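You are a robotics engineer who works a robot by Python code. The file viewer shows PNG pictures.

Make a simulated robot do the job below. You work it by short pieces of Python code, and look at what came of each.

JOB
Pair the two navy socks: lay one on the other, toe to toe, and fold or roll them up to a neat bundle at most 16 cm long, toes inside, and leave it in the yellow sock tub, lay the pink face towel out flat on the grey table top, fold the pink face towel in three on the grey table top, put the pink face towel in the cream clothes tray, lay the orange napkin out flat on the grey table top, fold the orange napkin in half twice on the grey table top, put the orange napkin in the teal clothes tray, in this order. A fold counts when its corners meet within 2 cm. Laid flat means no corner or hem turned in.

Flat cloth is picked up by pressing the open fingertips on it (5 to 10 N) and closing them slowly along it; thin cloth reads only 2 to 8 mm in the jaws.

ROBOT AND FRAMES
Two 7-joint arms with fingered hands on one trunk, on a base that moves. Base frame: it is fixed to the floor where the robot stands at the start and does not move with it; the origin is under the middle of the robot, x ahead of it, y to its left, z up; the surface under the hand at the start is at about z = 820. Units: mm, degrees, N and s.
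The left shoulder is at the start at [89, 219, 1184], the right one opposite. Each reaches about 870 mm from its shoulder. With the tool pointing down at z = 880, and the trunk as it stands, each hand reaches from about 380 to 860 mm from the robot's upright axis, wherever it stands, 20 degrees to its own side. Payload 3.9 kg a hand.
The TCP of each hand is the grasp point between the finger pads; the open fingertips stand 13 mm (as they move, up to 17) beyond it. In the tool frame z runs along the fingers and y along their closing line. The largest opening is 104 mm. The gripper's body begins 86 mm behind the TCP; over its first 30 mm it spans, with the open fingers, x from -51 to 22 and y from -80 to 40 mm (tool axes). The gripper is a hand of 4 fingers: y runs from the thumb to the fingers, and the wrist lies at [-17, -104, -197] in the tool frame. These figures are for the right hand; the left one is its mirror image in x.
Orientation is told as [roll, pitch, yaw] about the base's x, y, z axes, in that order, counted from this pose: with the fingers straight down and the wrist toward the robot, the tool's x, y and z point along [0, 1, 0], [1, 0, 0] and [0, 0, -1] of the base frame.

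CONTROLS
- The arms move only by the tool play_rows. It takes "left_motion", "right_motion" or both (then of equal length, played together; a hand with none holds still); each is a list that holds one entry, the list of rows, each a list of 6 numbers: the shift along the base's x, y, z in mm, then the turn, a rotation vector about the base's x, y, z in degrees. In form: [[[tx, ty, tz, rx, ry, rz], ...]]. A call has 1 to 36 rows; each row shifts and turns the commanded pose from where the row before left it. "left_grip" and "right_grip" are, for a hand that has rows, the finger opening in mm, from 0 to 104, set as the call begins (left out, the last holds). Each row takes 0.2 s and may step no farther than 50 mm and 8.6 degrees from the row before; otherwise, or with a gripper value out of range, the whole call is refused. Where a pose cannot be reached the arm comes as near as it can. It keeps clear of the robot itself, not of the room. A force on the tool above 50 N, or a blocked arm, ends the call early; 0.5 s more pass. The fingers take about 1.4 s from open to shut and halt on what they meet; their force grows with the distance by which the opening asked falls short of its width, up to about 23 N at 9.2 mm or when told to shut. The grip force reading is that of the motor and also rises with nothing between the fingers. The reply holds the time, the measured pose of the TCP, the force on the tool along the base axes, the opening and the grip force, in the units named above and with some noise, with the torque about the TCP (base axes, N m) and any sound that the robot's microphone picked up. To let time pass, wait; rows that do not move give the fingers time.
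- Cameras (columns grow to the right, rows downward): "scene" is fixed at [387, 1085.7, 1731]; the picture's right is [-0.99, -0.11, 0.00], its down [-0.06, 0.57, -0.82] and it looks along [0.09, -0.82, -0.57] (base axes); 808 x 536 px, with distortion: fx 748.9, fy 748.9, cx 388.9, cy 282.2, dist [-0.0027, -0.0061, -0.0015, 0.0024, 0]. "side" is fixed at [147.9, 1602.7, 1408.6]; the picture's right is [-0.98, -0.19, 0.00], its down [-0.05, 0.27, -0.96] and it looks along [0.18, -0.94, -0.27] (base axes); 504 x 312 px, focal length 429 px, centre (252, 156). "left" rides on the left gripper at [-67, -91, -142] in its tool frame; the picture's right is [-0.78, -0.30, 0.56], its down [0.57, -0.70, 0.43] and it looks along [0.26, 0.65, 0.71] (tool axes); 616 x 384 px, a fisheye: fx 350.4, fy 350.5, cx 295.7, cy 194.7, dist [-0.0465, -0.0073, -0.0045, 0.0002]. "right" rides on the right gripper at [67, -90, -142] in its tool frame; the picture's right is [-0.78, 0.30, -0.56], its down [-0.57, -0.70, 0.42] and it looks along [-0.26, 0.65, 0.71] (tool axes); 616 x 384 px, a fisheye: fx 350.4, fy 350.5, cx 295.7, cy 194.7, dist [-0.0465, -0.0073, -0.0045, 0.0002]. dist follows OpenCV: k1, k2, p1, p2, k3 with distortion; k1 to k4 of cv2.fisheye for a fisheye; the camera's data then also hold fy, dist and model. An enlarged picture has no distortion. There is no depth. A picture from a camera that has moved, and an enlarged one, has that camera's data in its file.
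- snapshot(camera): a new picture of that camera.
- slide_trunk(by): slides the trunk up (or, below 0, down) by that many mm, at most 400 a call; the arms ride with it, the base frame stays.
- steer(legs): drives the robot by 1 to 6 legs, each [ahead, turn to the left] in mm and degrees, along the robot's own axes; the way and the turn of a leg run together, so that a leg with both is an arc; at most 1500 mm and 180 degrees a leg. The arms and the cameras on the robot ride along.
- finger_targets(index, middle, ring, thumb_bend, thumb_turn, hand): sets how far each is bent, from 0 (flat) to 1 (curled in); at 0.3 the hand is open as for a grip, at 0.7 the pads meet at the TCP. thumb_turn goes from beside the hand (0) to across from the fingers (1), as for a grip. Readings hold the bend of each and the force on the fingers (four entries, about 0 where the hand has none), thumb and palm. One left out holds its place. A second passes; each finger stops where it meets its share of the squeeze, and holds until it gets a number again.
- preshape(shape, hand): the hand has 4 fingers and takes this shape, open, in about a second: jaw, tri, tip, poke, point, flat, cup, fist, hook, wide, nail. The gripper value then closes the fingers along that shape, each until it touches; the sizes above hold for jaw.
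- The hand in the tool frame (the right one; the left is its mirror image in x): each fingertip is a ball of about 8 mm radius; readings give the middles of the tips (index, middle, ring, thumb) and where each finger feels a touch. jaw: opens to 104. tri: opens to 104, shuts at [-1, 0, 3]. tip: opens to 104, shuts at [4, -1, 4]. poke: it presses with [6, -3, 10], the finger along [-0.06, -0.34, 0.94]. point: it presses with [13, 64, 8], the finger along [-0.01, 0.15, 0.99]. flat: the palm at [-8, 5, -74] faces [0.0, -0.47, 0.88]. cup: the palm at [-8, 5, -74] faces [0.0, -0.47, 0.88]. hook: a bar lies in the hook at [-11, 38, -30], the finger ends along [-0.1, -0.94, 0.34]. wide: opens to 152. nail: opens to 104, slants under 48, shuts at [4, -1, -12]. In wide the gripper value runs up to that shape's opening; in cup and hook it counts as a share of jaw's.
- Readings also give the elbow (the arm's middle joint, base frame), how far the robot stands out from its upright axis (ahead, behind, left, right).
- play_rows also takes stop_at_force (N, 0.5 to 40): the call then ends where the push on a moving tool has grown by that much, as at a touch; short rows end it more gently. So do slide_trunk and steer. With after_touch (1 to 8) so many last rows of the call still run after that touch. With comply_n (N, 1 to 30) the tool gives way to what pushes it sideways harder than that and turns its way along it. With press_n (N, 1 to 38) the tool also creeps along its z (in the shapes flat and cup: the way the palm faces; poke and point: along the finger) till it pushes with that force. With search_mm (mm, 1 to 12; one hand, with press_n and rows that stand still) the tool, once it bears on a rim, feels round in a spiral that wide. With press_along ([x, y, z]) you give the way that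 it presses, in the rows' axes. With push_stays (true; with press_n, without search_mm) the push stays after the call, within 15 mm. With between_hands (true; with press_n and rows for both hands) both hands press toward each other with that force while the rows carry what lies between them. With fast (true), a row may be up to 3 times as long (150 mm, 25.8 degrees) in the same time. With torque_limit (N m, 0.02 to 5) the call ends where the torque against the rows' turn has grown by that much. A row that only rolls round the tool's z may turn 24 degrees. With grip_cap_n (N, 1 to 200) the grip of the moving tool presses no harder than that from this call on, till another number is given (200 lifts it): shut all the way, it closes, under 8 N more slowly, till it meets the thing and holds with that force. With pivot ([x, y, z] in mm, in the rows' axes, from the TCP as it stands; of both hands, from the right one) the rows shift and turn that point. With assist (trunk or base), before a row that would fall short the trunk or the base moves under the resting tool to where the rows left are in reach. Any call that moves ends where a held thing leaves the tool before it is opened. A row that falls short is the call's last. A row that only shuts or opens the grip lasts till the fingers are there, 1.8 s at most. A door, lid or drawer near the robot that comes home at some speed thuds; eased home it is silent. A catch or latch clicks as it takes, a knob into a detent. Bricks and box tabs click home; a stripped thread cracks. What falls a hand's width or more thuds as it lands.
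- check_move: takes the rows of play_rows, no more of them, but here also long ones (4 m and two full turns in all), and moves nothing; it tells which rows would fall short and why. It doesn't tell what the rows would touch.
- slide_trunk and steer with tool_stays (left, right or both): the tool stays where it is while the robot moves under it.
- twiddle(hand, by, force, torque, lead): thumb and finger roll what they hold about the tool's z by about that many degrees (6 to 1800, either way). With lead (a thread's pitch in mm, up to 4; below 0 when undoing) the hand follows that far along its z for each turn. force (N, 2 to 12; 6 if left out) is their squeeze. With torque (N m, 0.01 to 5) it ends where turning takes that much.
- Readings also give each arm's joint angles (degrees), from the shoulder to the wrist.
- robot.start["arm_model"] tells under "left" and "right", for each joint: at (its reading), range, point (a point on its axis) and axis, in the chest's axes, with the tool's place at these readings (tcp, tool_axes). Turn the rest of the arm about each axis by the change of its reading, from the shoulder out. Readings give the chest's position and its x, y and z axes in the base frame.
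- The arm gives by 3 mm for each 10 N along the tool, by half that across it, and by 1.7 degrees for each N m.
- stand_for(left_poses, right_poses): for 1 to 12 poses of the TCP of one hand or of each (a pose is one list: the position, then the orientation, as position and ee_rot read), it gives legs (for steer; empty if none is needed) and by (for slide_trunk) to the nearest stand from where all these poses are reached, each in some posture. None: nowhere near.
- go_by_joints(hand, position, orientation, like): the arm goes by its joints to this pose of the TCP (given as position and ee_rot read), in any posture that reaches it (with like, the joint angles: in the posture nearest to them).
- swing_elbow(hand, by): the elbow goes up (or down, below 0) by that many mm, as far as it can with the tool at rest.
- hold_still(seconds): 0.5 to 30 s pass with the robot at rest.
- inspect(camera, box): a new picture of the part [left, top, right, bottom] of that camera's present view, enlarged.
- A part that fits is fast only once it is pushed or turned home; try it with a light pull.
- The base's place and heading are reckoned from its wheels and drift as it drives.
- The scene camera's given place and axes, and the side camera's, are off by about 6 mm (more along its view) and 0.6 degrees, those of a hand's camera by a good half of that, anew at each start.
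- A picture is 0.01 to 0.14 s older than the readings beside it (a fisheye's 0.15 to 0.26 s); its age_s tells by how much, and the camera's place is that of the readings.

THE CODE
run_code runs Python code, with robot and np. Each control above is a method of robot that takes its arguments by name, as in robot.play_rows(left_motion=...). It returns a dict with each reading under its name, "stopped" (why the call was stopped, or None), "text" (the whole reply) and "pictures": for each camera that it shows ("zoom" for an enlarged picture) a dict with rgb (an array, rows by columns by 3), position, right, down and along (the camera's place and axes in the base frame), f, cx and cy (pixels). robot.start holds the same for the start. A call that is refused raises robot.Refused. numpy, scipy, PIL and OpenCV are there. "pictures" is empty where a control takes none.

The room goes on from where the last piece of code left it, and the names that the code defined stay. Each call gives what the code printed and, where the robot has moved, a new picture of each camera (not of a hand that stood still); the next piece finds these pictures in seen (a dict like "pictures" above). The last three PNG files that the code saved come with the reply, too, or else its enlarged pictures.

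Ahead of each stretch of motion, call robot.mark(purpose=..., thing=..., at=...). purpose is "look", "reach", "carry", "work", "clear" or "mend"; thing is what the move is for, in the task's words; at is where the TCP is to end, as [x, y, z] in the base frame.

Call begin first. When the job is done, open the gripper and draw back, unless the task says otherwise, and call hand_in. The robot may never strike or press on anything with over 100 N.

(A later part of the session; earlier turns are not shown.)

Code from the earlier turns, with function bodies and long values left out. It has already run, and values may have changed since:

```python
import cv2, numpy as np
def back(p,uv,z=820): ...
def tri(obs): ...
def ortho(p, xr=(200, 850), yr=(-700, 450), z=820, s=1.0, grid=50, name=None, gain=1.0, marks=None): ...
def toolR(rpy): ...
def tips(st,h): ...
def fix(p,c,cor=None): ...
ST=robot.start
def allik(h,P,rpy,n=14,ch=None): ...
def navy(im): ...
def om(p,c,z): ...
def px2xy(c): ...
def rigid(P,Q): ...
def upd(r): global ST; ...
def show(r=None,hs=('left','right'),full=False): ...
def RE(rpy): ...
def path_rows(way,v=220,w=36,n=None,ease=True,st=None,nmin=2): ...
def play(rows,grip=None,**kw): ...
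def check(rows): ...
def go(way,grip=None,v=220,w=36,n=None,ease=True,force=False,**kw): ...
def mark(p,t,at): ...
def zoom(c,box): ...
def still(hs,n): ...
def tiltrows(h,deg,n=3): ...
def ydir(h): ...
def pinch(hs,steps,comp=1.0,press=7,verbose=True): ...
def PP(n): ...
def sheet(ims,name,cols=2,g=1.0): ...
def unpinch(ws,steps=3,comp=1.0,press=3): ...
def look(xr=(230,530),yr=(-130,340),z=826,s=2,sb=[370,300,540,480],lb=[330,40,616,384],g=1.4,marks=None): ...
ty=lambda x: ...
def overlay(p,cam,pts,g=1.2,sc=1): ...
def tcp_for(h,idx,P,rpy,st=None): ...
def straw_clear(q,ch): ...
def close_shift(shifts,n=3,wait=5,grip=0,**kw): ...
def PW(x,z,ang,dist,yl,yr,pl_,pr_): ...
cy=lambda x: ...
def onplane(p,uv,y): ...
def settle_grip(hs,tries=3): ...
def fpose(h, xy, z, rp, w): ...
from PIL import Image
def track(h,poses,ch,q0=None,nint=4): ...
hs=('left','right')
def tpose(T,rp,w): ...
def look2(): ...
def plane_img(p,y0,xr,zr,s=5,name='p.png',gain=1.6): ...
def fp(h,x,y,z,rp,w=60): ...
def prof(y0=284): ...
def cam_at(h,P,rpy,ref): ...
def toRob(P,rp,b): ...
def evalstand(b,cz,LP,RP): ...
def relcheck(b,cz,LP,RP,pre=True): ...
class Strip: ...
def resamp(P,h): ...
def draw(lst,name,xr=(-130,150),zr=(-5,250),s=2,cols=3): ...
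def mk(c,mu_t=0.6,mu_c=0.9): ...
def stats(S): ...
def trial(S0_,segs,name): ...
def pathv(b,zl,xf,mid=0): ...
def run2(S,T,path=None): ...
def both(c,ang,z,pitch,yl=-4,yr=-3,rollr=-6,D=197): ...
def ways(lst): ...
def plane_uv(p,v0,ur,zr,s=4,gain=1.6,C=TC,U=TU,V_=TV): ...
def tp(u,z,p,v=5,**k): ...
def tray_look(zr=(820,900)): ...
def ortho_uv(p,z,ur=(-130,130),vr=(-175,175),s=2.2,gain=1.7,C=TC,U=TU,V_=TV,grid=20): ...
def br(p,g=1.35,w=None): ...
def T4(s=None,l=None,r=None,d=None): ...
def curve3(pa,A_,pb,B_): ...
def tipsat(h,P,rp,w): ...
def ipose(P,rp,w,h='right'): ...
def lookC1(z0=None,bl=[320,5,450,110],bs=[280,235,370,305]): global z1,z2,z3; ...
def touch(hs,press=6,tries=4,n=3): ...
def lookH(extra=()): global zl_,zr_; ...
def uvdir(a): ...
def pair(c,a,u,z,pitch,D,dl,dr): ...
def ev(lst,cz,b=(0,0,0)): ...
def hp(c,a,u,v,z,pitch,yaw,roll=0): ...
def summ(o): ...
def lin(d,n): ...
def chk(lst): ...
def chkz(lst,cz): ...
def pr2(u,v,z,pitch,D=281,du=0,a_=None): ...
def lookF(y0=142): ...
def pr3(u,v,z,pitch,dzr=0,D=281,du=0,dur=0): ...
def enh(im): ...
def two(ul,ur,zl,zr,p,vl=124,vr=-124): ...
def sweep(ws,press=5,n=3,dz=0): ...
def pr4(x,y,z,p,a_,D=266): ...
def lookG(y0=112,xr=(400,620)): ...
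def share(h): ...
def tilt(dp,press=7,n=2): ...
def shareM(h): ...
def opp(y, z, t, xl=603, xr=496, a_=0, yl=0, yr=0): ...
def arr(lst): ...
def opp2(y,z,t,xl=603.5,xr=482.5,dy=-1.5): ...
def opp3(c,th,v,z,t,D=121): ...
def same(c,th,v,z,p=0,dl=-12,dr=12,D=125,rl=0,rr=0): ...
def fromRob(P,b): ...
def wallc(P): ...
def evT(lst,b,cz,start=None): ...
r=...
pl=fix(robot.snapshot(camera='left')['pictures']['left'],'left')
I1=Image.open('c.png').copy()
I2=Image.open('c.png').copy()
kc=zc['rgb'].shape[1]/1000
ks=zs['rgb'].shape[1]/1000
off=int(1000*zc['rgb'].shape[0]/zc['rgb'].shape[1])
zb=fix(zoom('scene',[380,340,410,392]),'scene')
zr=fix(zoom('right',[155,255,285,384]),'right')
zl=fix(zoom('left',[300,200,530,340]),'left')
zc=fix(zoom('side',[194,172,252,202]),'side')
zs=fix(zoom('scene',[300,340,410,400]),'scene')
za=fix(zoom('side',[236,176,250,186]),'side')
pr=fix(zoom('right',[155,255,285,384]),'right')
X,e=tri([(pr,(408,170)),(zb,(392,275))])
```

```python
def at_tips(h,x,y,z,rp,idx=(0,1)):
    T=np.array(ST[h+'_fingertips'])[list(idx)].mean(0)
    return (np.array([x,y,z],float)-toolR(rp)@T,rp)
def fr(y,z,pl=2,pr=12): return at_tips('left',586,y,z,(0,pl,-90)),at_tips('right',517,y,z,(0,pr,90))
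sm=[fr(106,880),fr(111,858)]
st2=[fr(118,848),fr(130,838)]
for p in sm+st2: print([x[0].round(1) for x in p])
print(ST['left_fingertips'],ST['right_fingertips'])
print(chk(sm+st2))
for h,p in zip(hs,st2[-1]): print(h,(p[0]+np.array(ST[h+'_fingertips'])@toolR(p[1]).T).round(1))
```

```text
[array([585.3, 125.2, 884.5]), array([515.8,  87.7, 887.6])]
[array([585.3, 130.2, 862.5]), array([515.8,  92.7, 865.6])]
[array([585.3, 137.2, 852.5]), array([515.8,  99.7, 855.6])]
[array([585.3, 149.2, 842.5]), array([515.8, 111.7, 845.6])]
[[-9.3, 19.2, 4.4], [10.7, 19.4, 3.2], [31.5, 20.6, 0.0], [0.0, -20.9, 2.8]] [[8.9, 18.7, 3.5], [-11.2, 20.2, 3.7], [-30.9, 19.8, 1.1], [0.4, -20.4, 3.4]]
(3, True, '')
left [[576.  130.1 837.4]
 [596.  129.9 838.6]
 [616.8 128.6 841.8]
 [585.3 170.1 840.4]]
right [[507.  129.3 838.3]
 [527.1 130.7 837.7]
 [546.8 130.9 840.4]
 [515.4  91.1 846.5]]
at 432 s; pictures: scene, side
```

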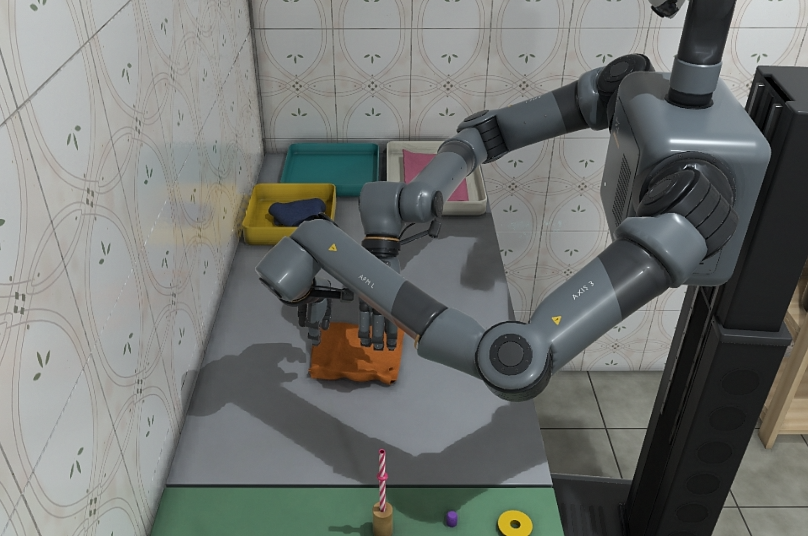

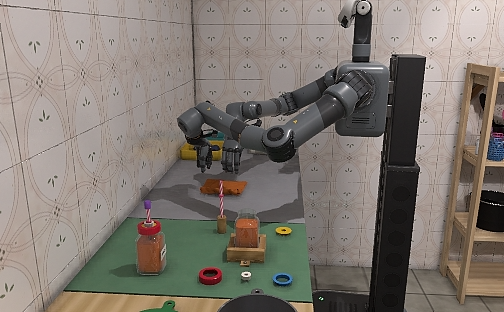

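```python
def fr(yl,yr,z,pl=2,pr=12): return at_tips('left',590,yl,z,(0,pl,-90)),at_tips('right',502,yr,z,(0,pr,90))
sm=[fr(108,112,882),fr(111,115,858)]
st2=[fr(118,120,848),fr(131,128,838)]
print(chk(sm+st2))
mark('work','smooth the fold of the orange napkin',(545,130,842))
r=go(ways(sm),v=120,w=36); show()
if not r['stopped']:
    r=go(ways(st2),n=6); show()
for h in hs: print(h,tips(ST,h).round(1).tolist())
zc=fix(zoom('side',[194,172,252,202]),'side'); zs=fix(zoom('scene',[300,330,410,400]),'scene')
Image.fromarray(np.vstack([plane_img(zc,128,(450,640),(812,865),6,gain=1.6),plane_img(zs,128,(450,640),(800,885),6,gain=1.7)])).save('b.png')
lookH()
```

```text
(3, True, '')
t 433.0 stopped: None
  left [587.1, 128.7, 862.5] [-0.1, 1.8, -89.9] F [-0.5, -0.2, -0.5] w 23.6 gf 0.1 ff [0.1, 0.0, 0.0, 0.0, 0.0, 0.2]
  right [499.1, 97.1, 864.3] [0.1, 11.9, 90.1] F [0.6, -0.2, 0.4] w 23.1 gf 0.1 ff [0.0, 0.0, 0.0, 0.1, 0.0, 0.0]
t 434.5 stopped: None
  left [589.6, 150.0, 842.5] [-0.1, 2.4, -90.3] F [-0.1, -0.1, 1.2] w 23.6 gf 0.1 ff [0.1, 0.1, 0.0, 0.0, 0.0, 0.1]
  right [500.6, 110.0, 844.9] [0.1, 11.9, 90.1] F [0.2, 0.7, -0.3] w 23.1 gf 0.1 ff [0.1, 0.0, 0.1, 0.0, 0.0, 0.1]
left [[580.2, 131.0, 837.3], [600.2, 130.7, 838.5], [621.0, 129.3, 841.6], [589.7, 171.0, 840.6]]
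right [[491.7, 127.6, 837.6], [511.8, 129.0, 837.1], [531.5, 129.2, 839.7], [500.2, 89.3, 845.8]]
at 435 s; pictures: scene, right, left, side, b.png, a.png
```

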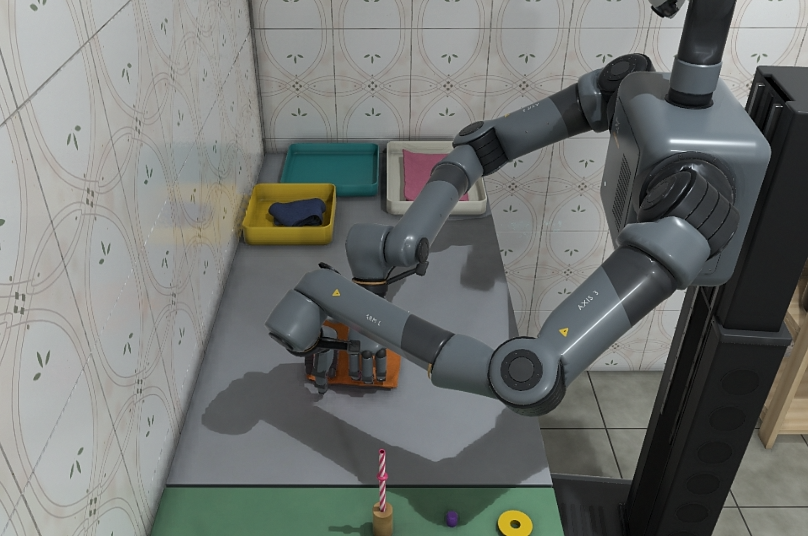

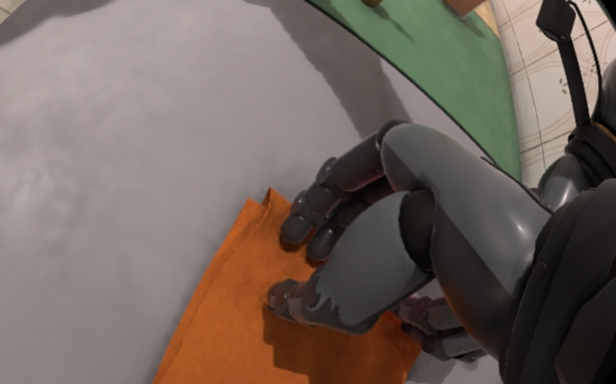

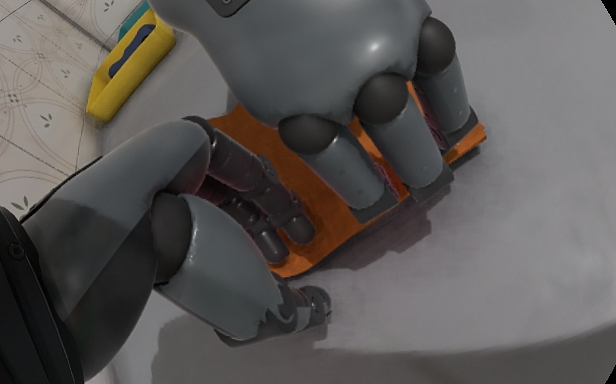

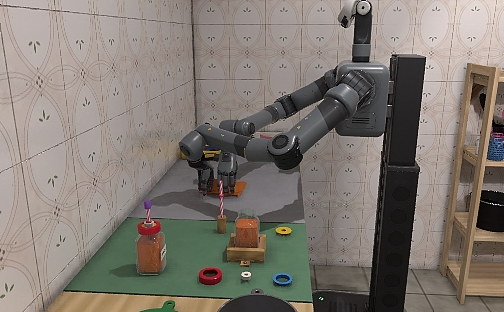

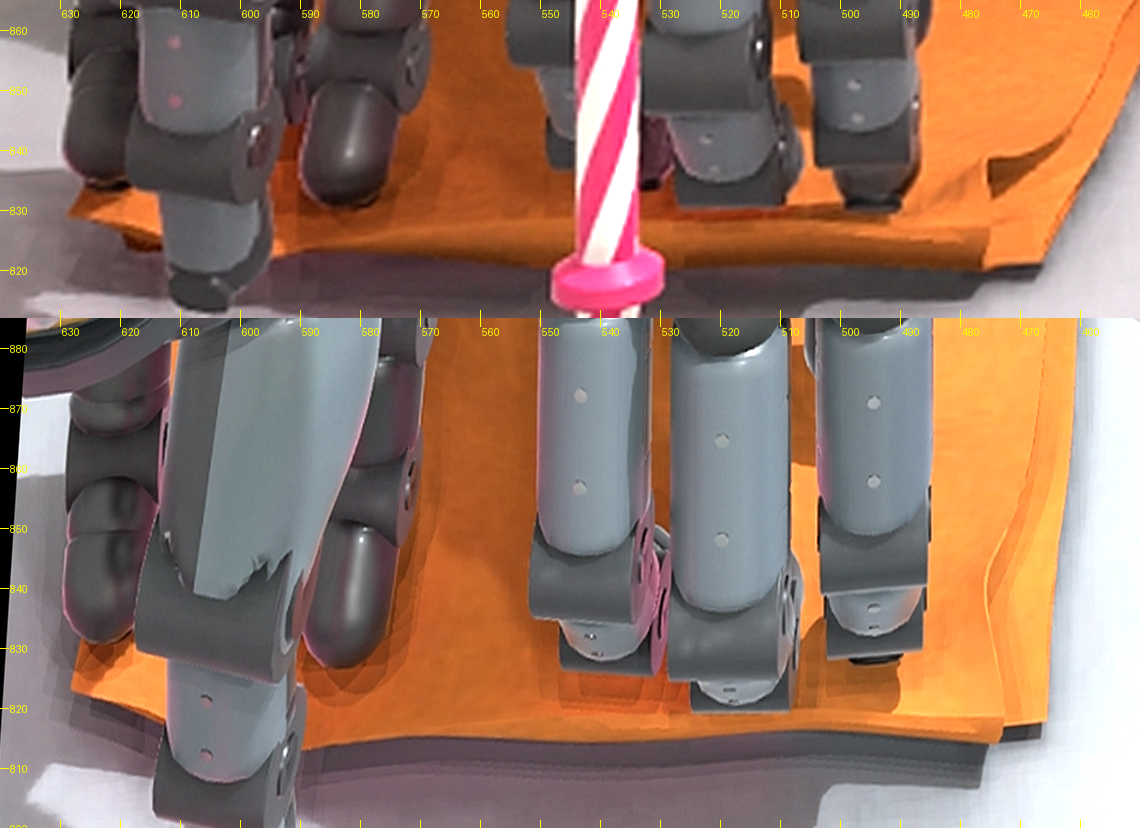

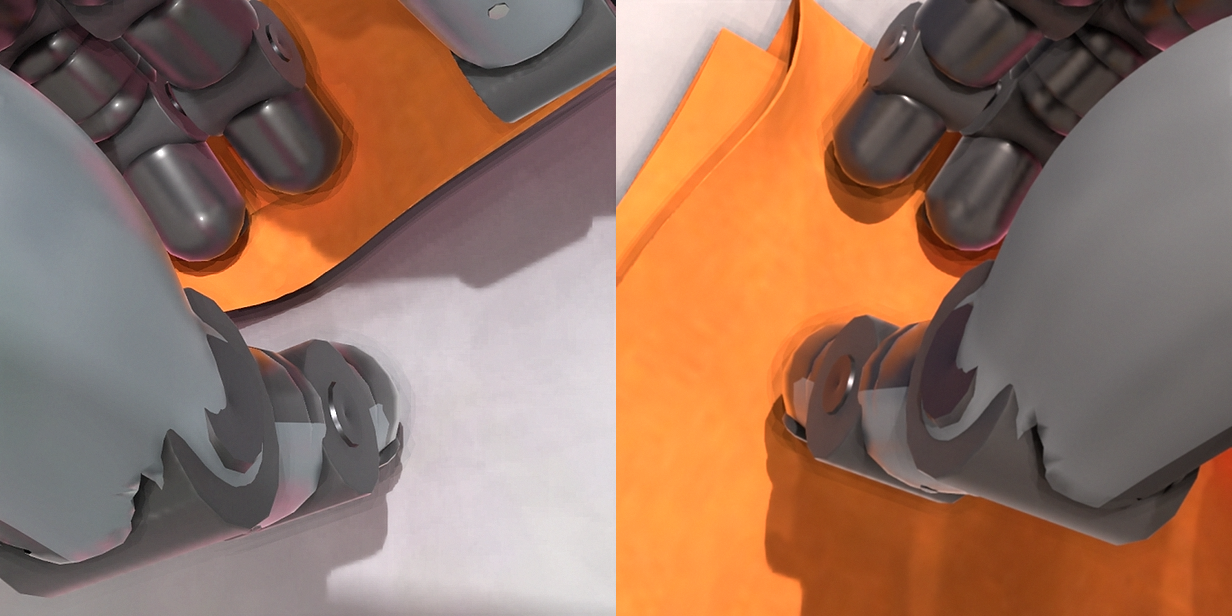

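```python
mark('clear','orange napkin',(543,130,905))
up=[((np.array(ST['left_position'])+[1,0,22],(0,2,-90)),(np.array(ST['right_position'])+[-1,0,22],(0,10,90))),opp2(132,905,0,xl=603,xr=486,dy=0)]
r=go(ways(up),v=120,w=30); show()
upd(robot.hold_still(seconds=1.0))
def lookN():
    global pl,pr,zc,zs
    pl=fix(robot.snapshot(camera='left')['pictures']['left'],'left');pr=fix(robot.snapshot(camera='right')['pictures']['right'],'right')
    zc=fix(zoom('side',[192,168,258,205]),'side');zs=fix(zoom('scene',[300,315,420,400]),'scene')
    ims=[]
    for p in (pl,pr,zs):
        ortho(p,(440,650),(-60,180),826,2.2,20,'c.png',1.5);ims.append(np.array(Image.open('c.png')))
    Image.fromarray(np.hstack(ims)).save('c.png')
    Image.fromarray(np.vstack([br(zc,1.5,1000),br(zs,1.5,1000)])).save('a.png')
lookN()
```

```text
t 435.7 stopped: None
  left [604.4, 131.6, 907.2] [0.0, 0.1, -89.9] F [-0.3, -0.8, 0.6] w 23.6 gf 0.0 ff [0.1, 0.1, 0.1, 0.1, 0.0, 0.1]
  right [488.8, 132.0, 906.7] [-0.4, 0.0, 90.1] F [-0.6, -0.7, 0.4] w 23.1 gf 0.1 ff [0.1, 0.0, 0.0, 0.0, 0.0, 0.0]
at 437 s; pictures: scene, right, left, side, c.png, a.png
```

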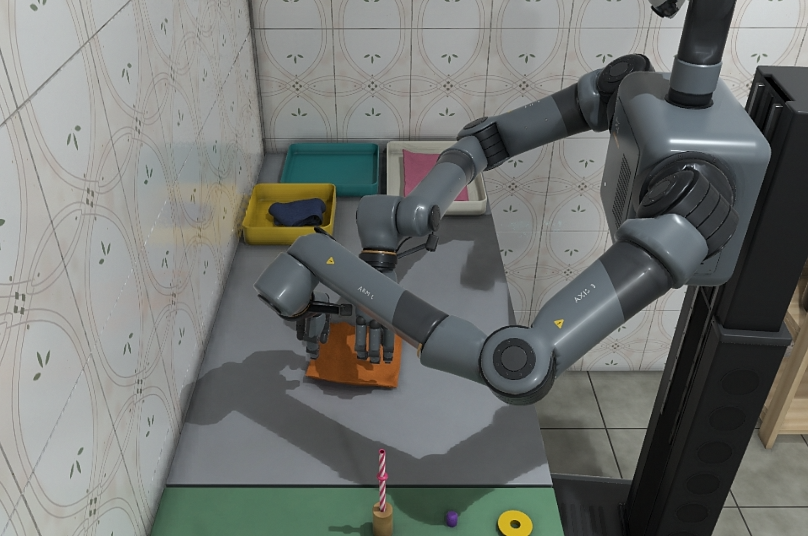

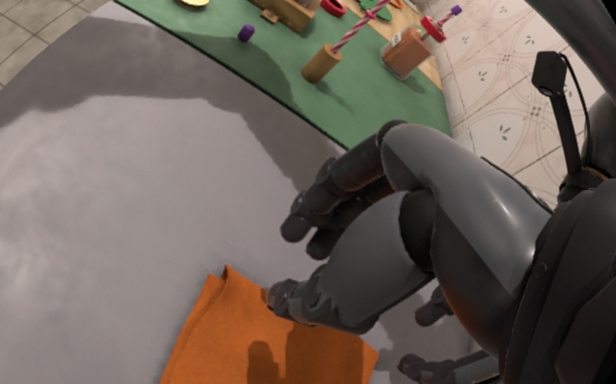

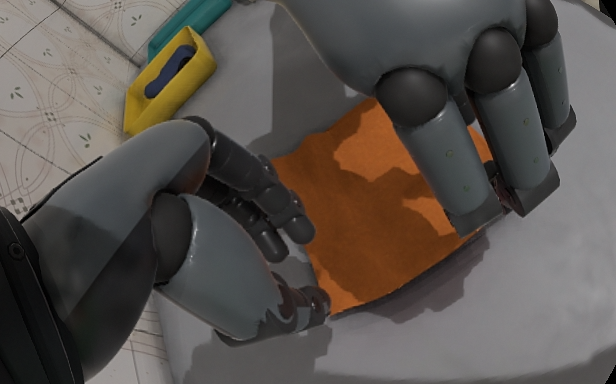

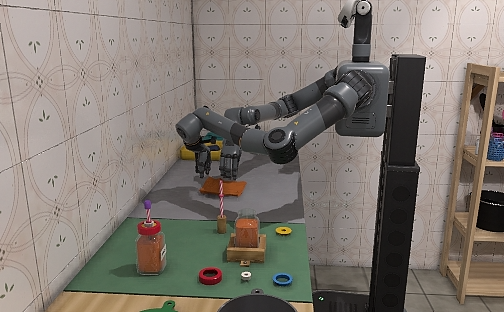

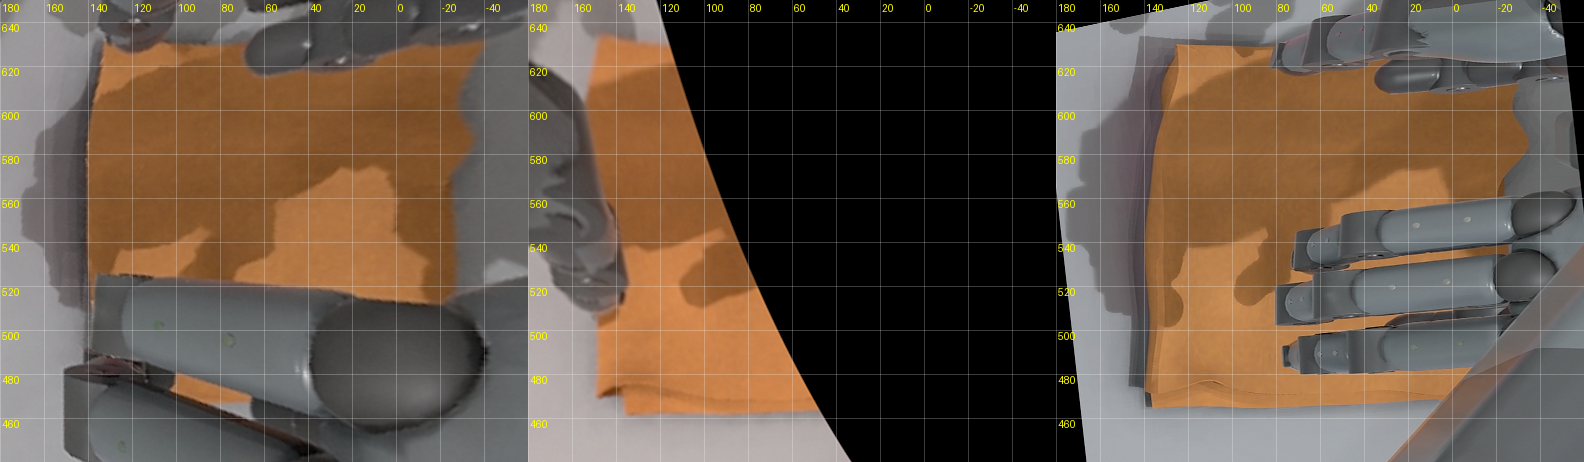

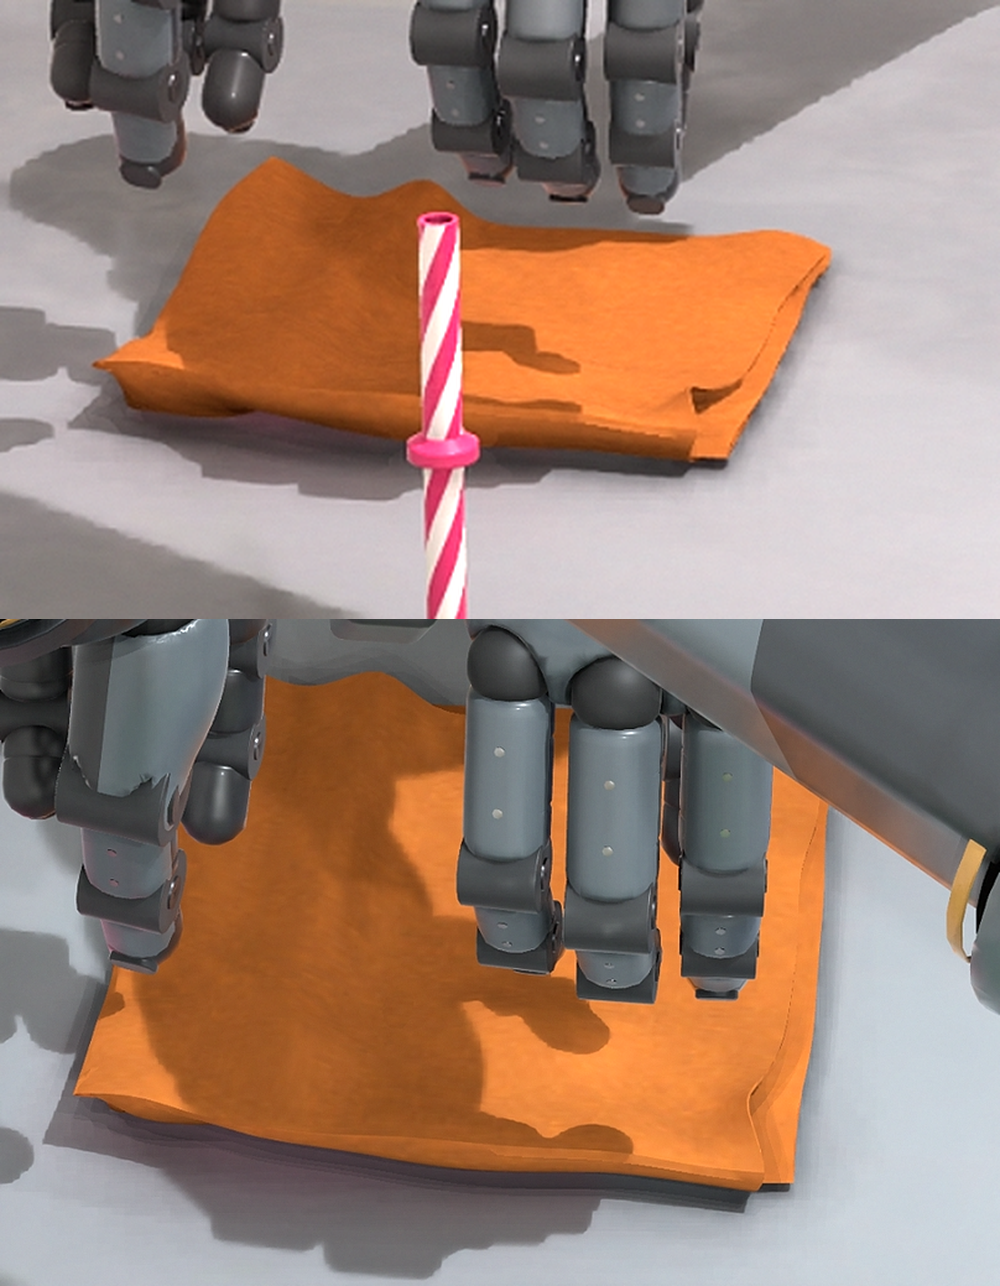

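```python
z1=fix(zoom('side',[200,172,228,190]),'side'); z2=fix(zoom('scene',[315,310,370,345]),'scene'); z3=fix(zoom('left',[255,85,385,215]),'left')
Image.fromarray(np.vstack([br(z1,1.9,900),br(z2,2.0,900)])).save('a.png')
Image.fromarray(br(z3,2.2,900)).save('b.png')
Image.fromarray(np.vstack([plane_img(zc,-25,(440,650),(800,860),6,gain=1.7),plane_img(pl,-25,(440,650),(800,860),6,gain=2)])).save('c.png')
```

```text
at 437 s; pictures: a.png, b.png, c.png
```

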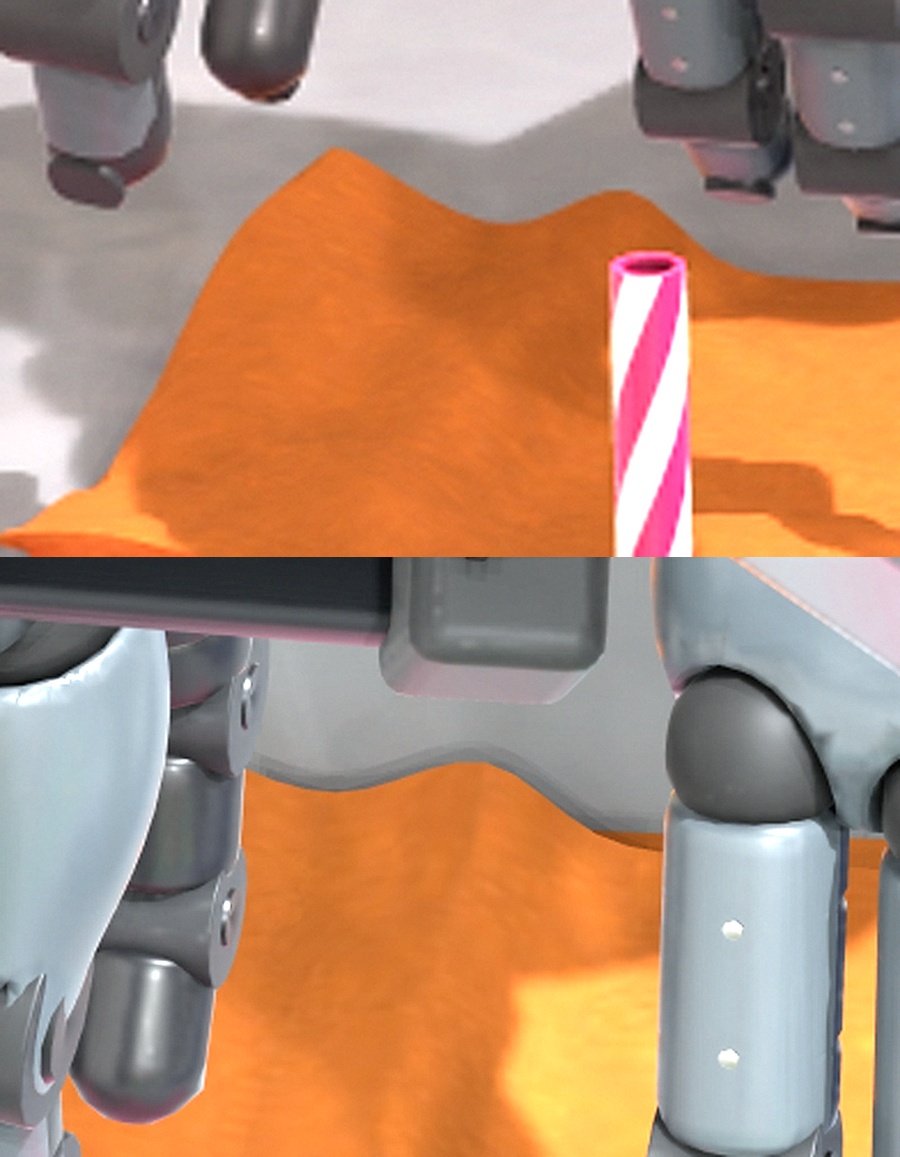

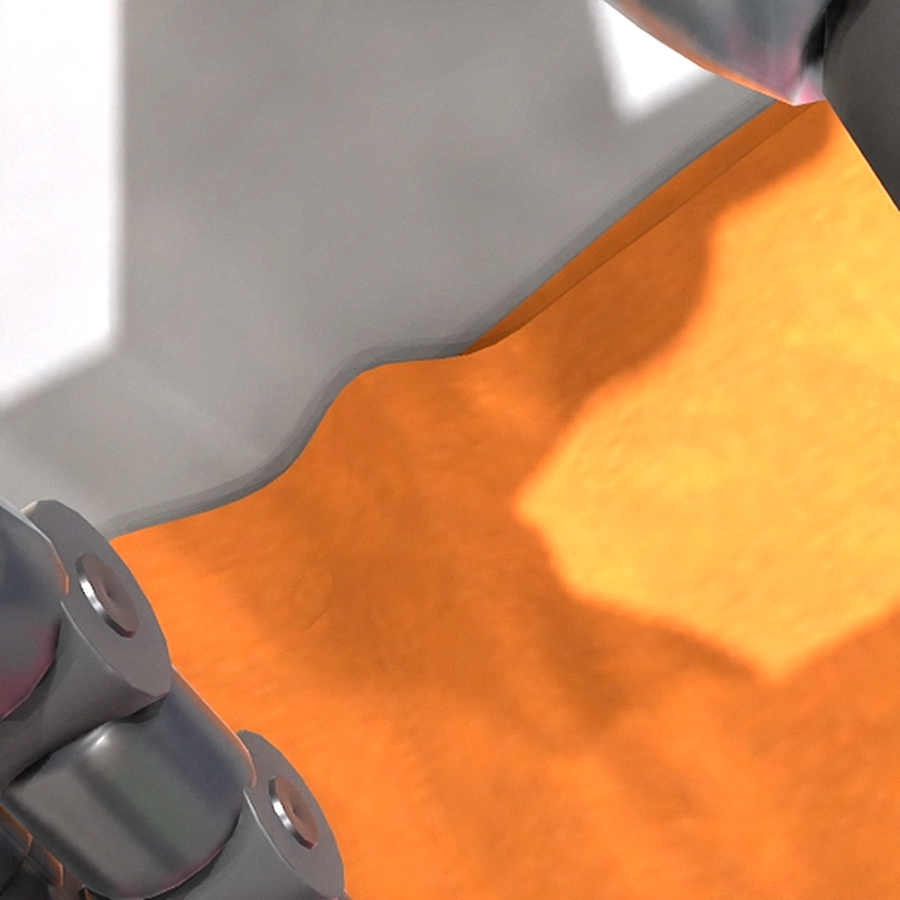

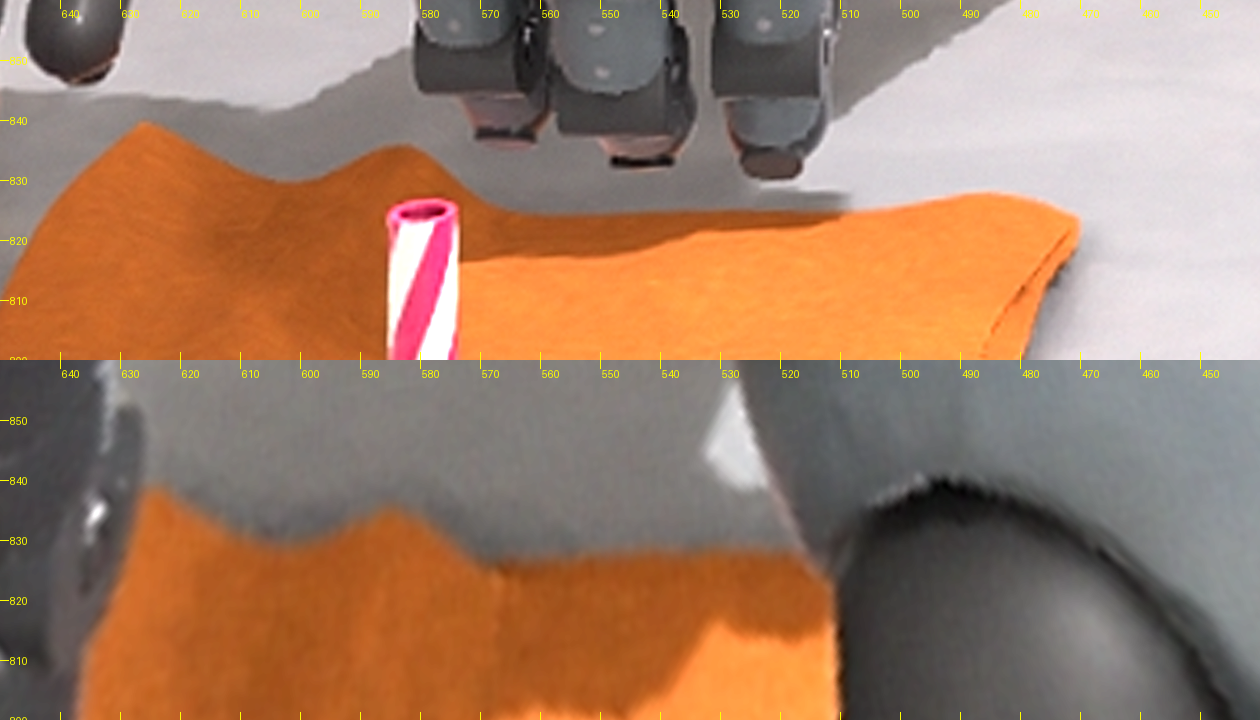

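```python
mark('reach','orange napkin',(546,137,835))
L=(np.array([606,136.5,842.]),(0,-6,-90));R=(np.array([486,137,842.]),(0,6,90))
r=go(ways([(L,R)]),grip={'left':34,'right':34},v=90,w=30); show()
touch(hs,press=6); show()
for h in hs: print(h,tips(ST,h).round(1).tolist(),share(h))
lookH([('side',[192,168,258,205])])
```

```text
t 438.3 stopped: None
  left [603.9, 138.5, 840.9] [-0.2, -6.2, -90.0] F [-0.4, 0.5, -0.5] w 32.8 gf 0.1 ff [0.0, 0.0, 0.1, 0.0, 0.0, 0.1]
  right [484.5, 134.5, 841.3] [0.2, 5.9, 90.0] F [0.1, -0.9, -0.1] w 32.0 gf 0.1 ff [0.0, 0.0, 0.0, 0.1, 0.0, 0.0]
t 440.2 stopped: None
  left [605.1, 135.2, 836.2] [-0.2, -6.0, -89.9] F [-0.8, 0.6, 5.8] w 33.7 gf 0.1 ff [0.0, 0.0, 0.0, 0.0, 5.4, 0.0]
  right [484.6, 134.0, 835.8] [0.0, 5.6, 90.1] F [0.7, 0.3, 4.1] w 33.5 gf 0.1 ff [4.2, 0.1, 0.0, 0.0, 0.1, 0.0]
left [[596.5, 109.8, 834.3], [615.8, 109.4, 834.4], [637.0, 110.3, 839.2], [604.4, 161.2, 830.6]] (np.float64(-0.2), np.float64(6.0))
right [[475.6, 158.3, 829.1], [495.6, 157.8, 829.0], [516.0, 158.8, 831.6], [484.8, 107.2, 835.7]] (np.float64(3.7), np.float64(0.4))
at 440 s; pictures: scene, right, left, side, a.png, b.png
```

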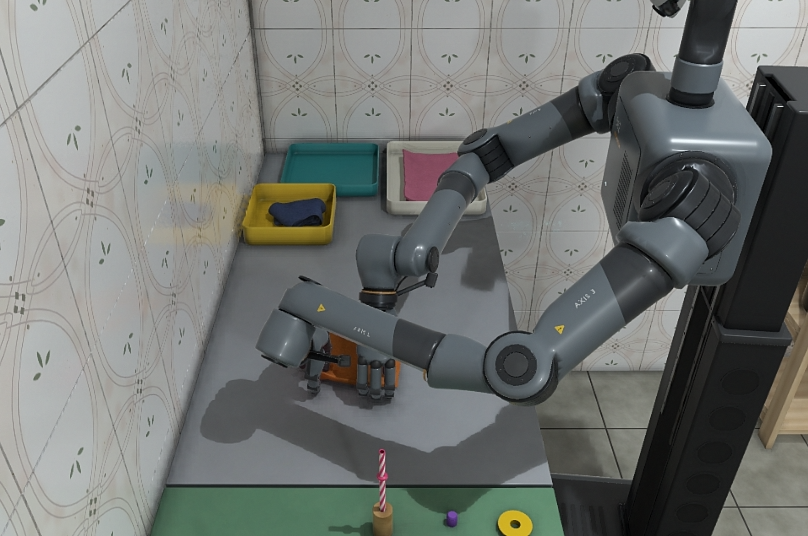

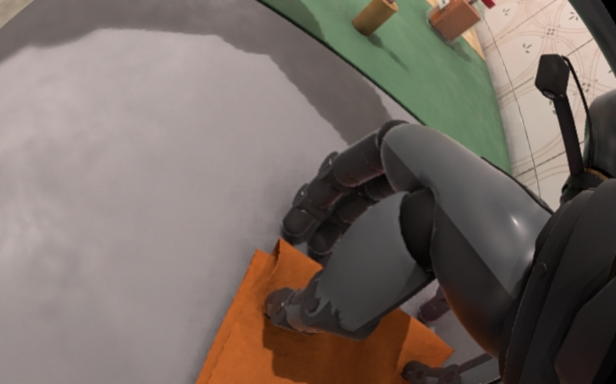

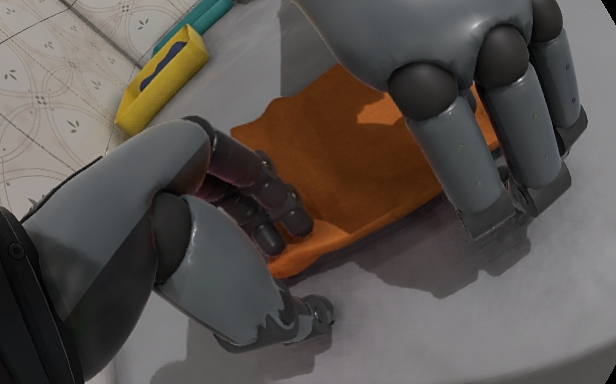

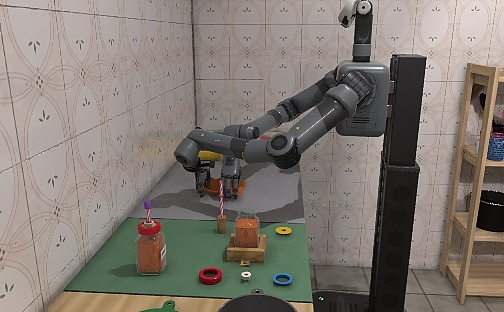

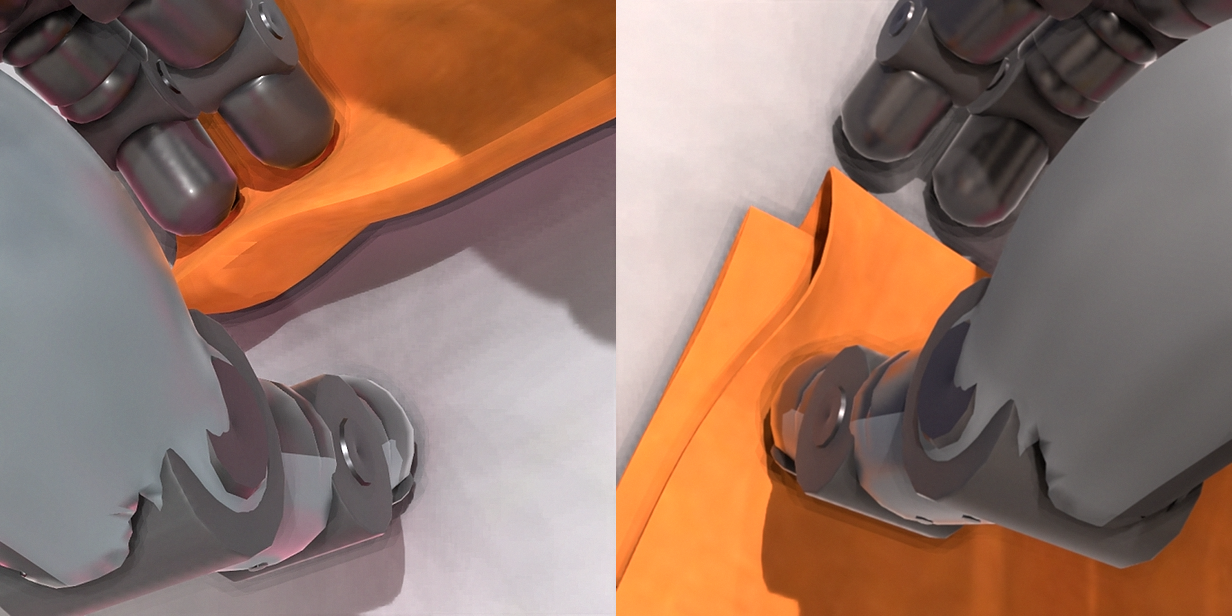

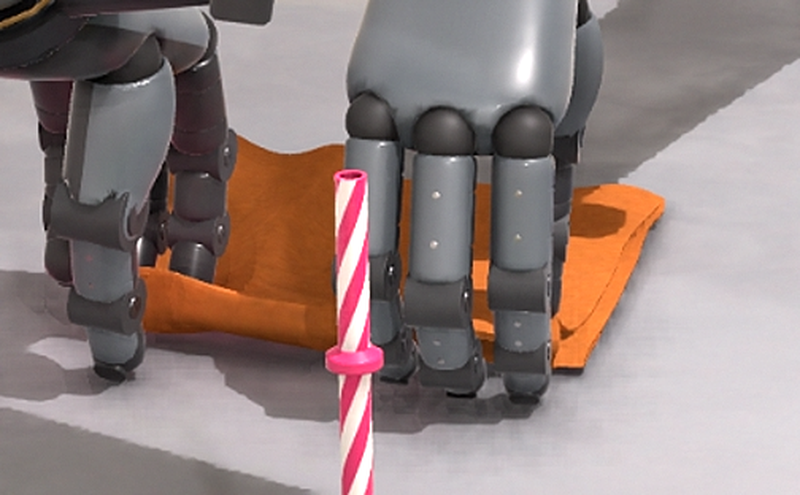

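```python
mark('work','pinch the orange napkin at its crease',(545,119,835))
tilt({'left':2.5,'right':-3.0},press=7); show()
for h in hs: print(h,tips(ST,h).round(1).tolist(),share(h))
pinch(hs,[22,12],comp={'left':1.0,'right':-1.0},press=6)
for h in hs: print(h,tips(ST,h).round(1).tolist(),share(h))
lookH([('side',[192,168,258,205])])
```

```text
t 441.2 stopped: None
  left [604.4, 135.8, 835.1] [0.1, -3.7, -89.8] F [-0.5, 0.9, 4.4] w 33.9 gf 0.2 ff [0.0, 0.0, 0.0, 0.1, 4.2, 0.0]
  right [484.1, 133.9, 832.8] [0.0, 2.9, 90.1] F [1.0, -0.4, 7.4] w 34.5 gf 0.1 ff [4.2, 0.2, 0.0, 0.1, 0.0, 0.1]
left [[595.9, 110.5, 832.1], [615.2, 110.1, 832.3], [636.4, 110.9, 837.3], [603.7, 162.0, 830.5]] (np.float64(0.3), np.float64(4.1))
right [[475.1, 158.5, 827.2], [494.6, 158.9, 827.1], [515.5, 158.8, 829.7], [484.3, 107.1, 831.5]] (np.float64(5.2), np.float64(2.2))
t 442.1 stopped: None
  left [605.2, 128.6, 832.0] [0.0, -4.0, -90.0] F [-0.2, -0.5, 2.4] w 22.2 gf 5.9 ff [0.0, 0.1, 0.1, 0.0, 0.0, 0.0]
  right [484.9, 126.3, 832.0] [0.2, 3.1, 90.0] F [0.8, -0.6, 3.4] w 22.8 gf 7.4 ff [1.7, 0.0, 0.1, 0.0, 0.0, 0.1]
t 443.1 stopped: None
  left [605.3, 124.6, 833.6] [0.1, -4.2, -89.9] F [-0.9, 0.7, 5.8] w 11.5 gf 6.1 ff [0.0, 0.1, 0.0, 0.0, 0.0, 0.0]
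  right [485.3, 123.1, 833.4] [0.0, 3.1, 90.1] F [0.6, 0.6, 4.7] w 13.9 gf 11.3 ff [0.1, 0.0, 0.0, 0.0, 0.0, 0.1]
left [[596.9, 114.6, 831.2], [616.5, 113.8, 831.4], [634.8, 116.2, 835.3], [605.5, 131.6, 833.1]] (np.float64(5.6), np.float64(0.2))
right [[477.0, 135.0, 829.6], [496.8, 135.9, 830.1], [515.5, 134.6, 832.3], [483.4, 119.6, 834.5]] (np.float64(0.9), np.float64(3.8))
at 444 s; pictures: scene, right, left, side, a.png, b.png
```

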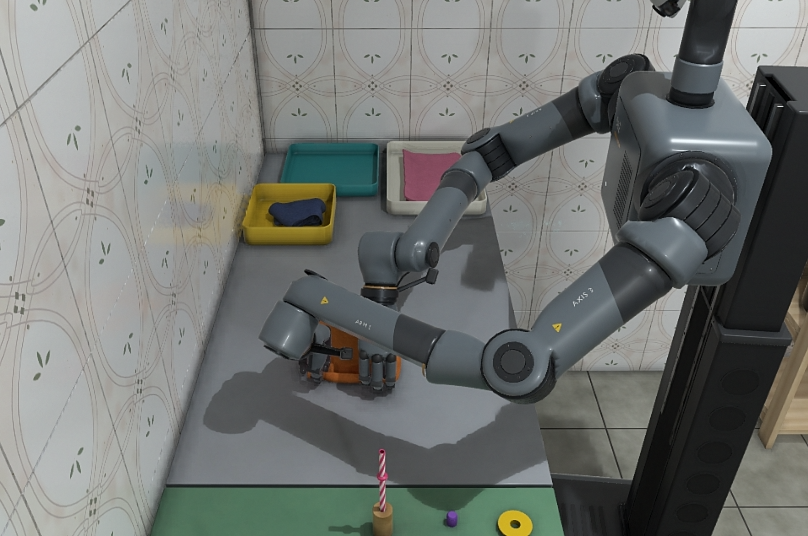

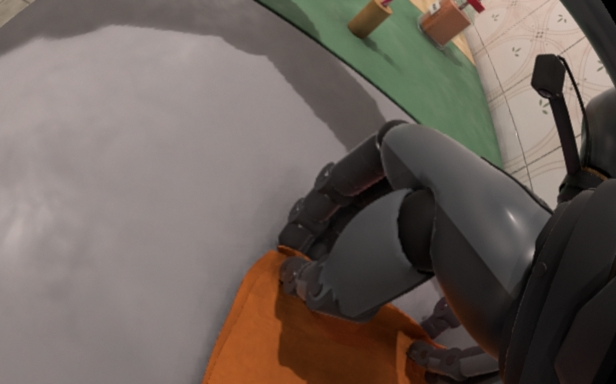

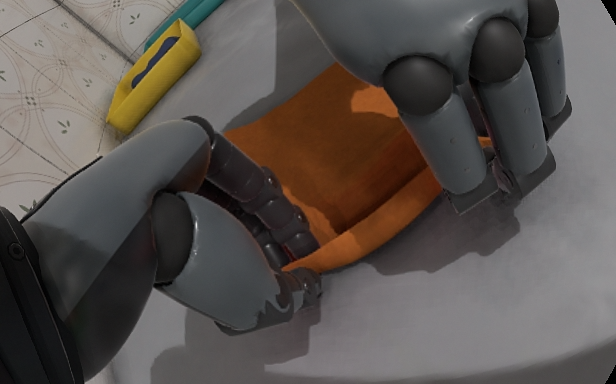

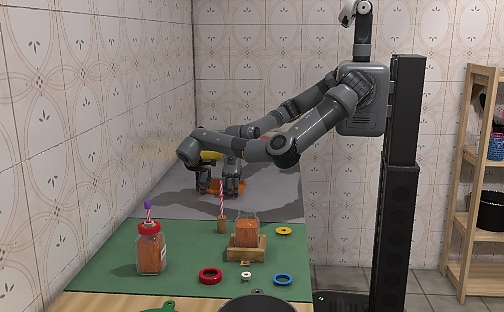

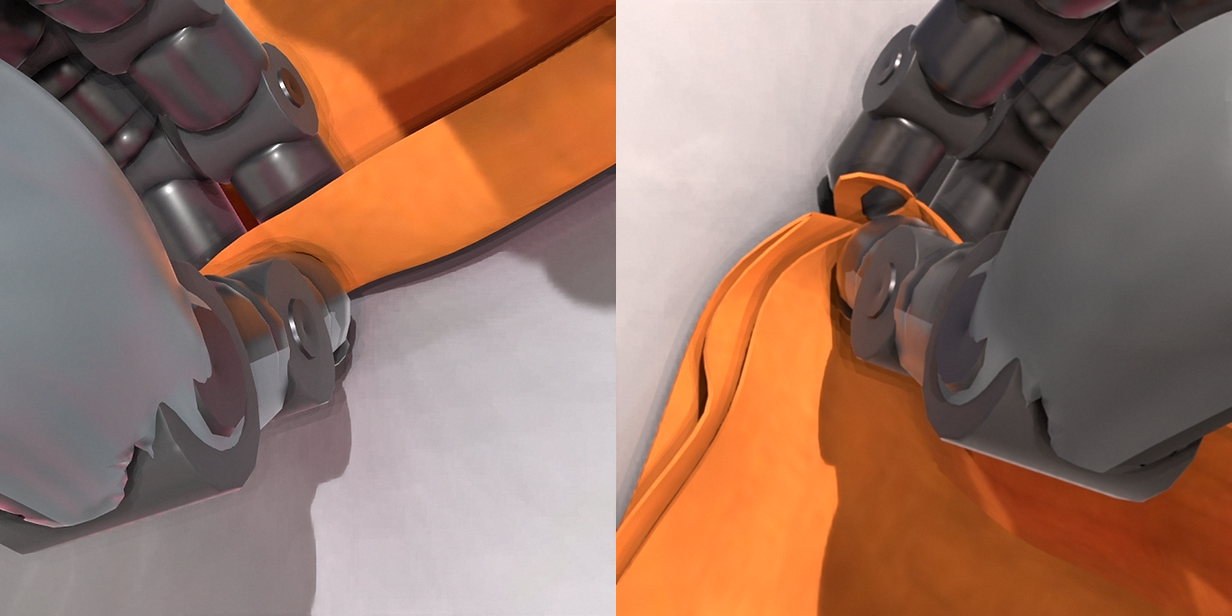

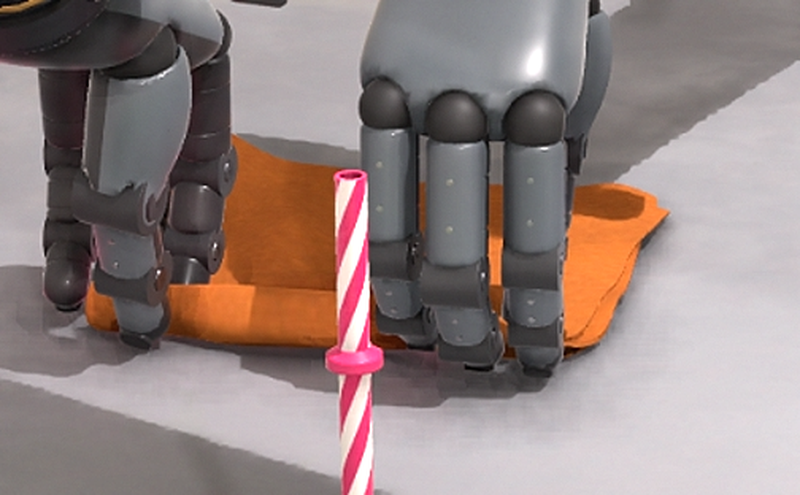

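```python
for nm,uv in [('inner end',(194,213)),('inner at thumb',(240,222)),('outer loop top',(255,175)),('outer left',(220,200))]:
    print(nm,[back(zr_,uv,z).round(0).tolist() for z in (824,830,836,842)])
z1=fix(zoom('right',[255,220,325,290]),'right'); z2=fix(zoom('scene',[375,345,415,400]),'scene'); z3=fix(zoom('side',[230,176,254,198]),'side')
Image.fromarray(br(z1,1.7,900)).save('a.png')
Image.fromarray(np.vstack([br(z2,1.6,900),br(z3,1.6,900)])).save('b.png')
```

```text
inner end [[472.0, 129.0, 824.0], [470.0, 126.0, 830.0], [467.0, 122.0, 836.0], [465.0, 119.0, 842.0]]
inner at thumb [[480.0, 132.0, 824.0], [477.0, 129.0, 830.0], [475.0, 125.0, 836.0], [472.0, 122.0, 842.0]]
outer loop top [[479.0, 141.0, 824.0], [476.0, 137.0, 830.0], [474.0, 134.0, 836.0], [472.0, 130.0, 842.0]]
outer left [[475.0, 134.0, 824.0], [473.0, 130.0, 830.0], [470.0, 126.0, 836.0], [468.0, 123.0, 842.0]]
at 444 s; pictures: a.png, b.png
```

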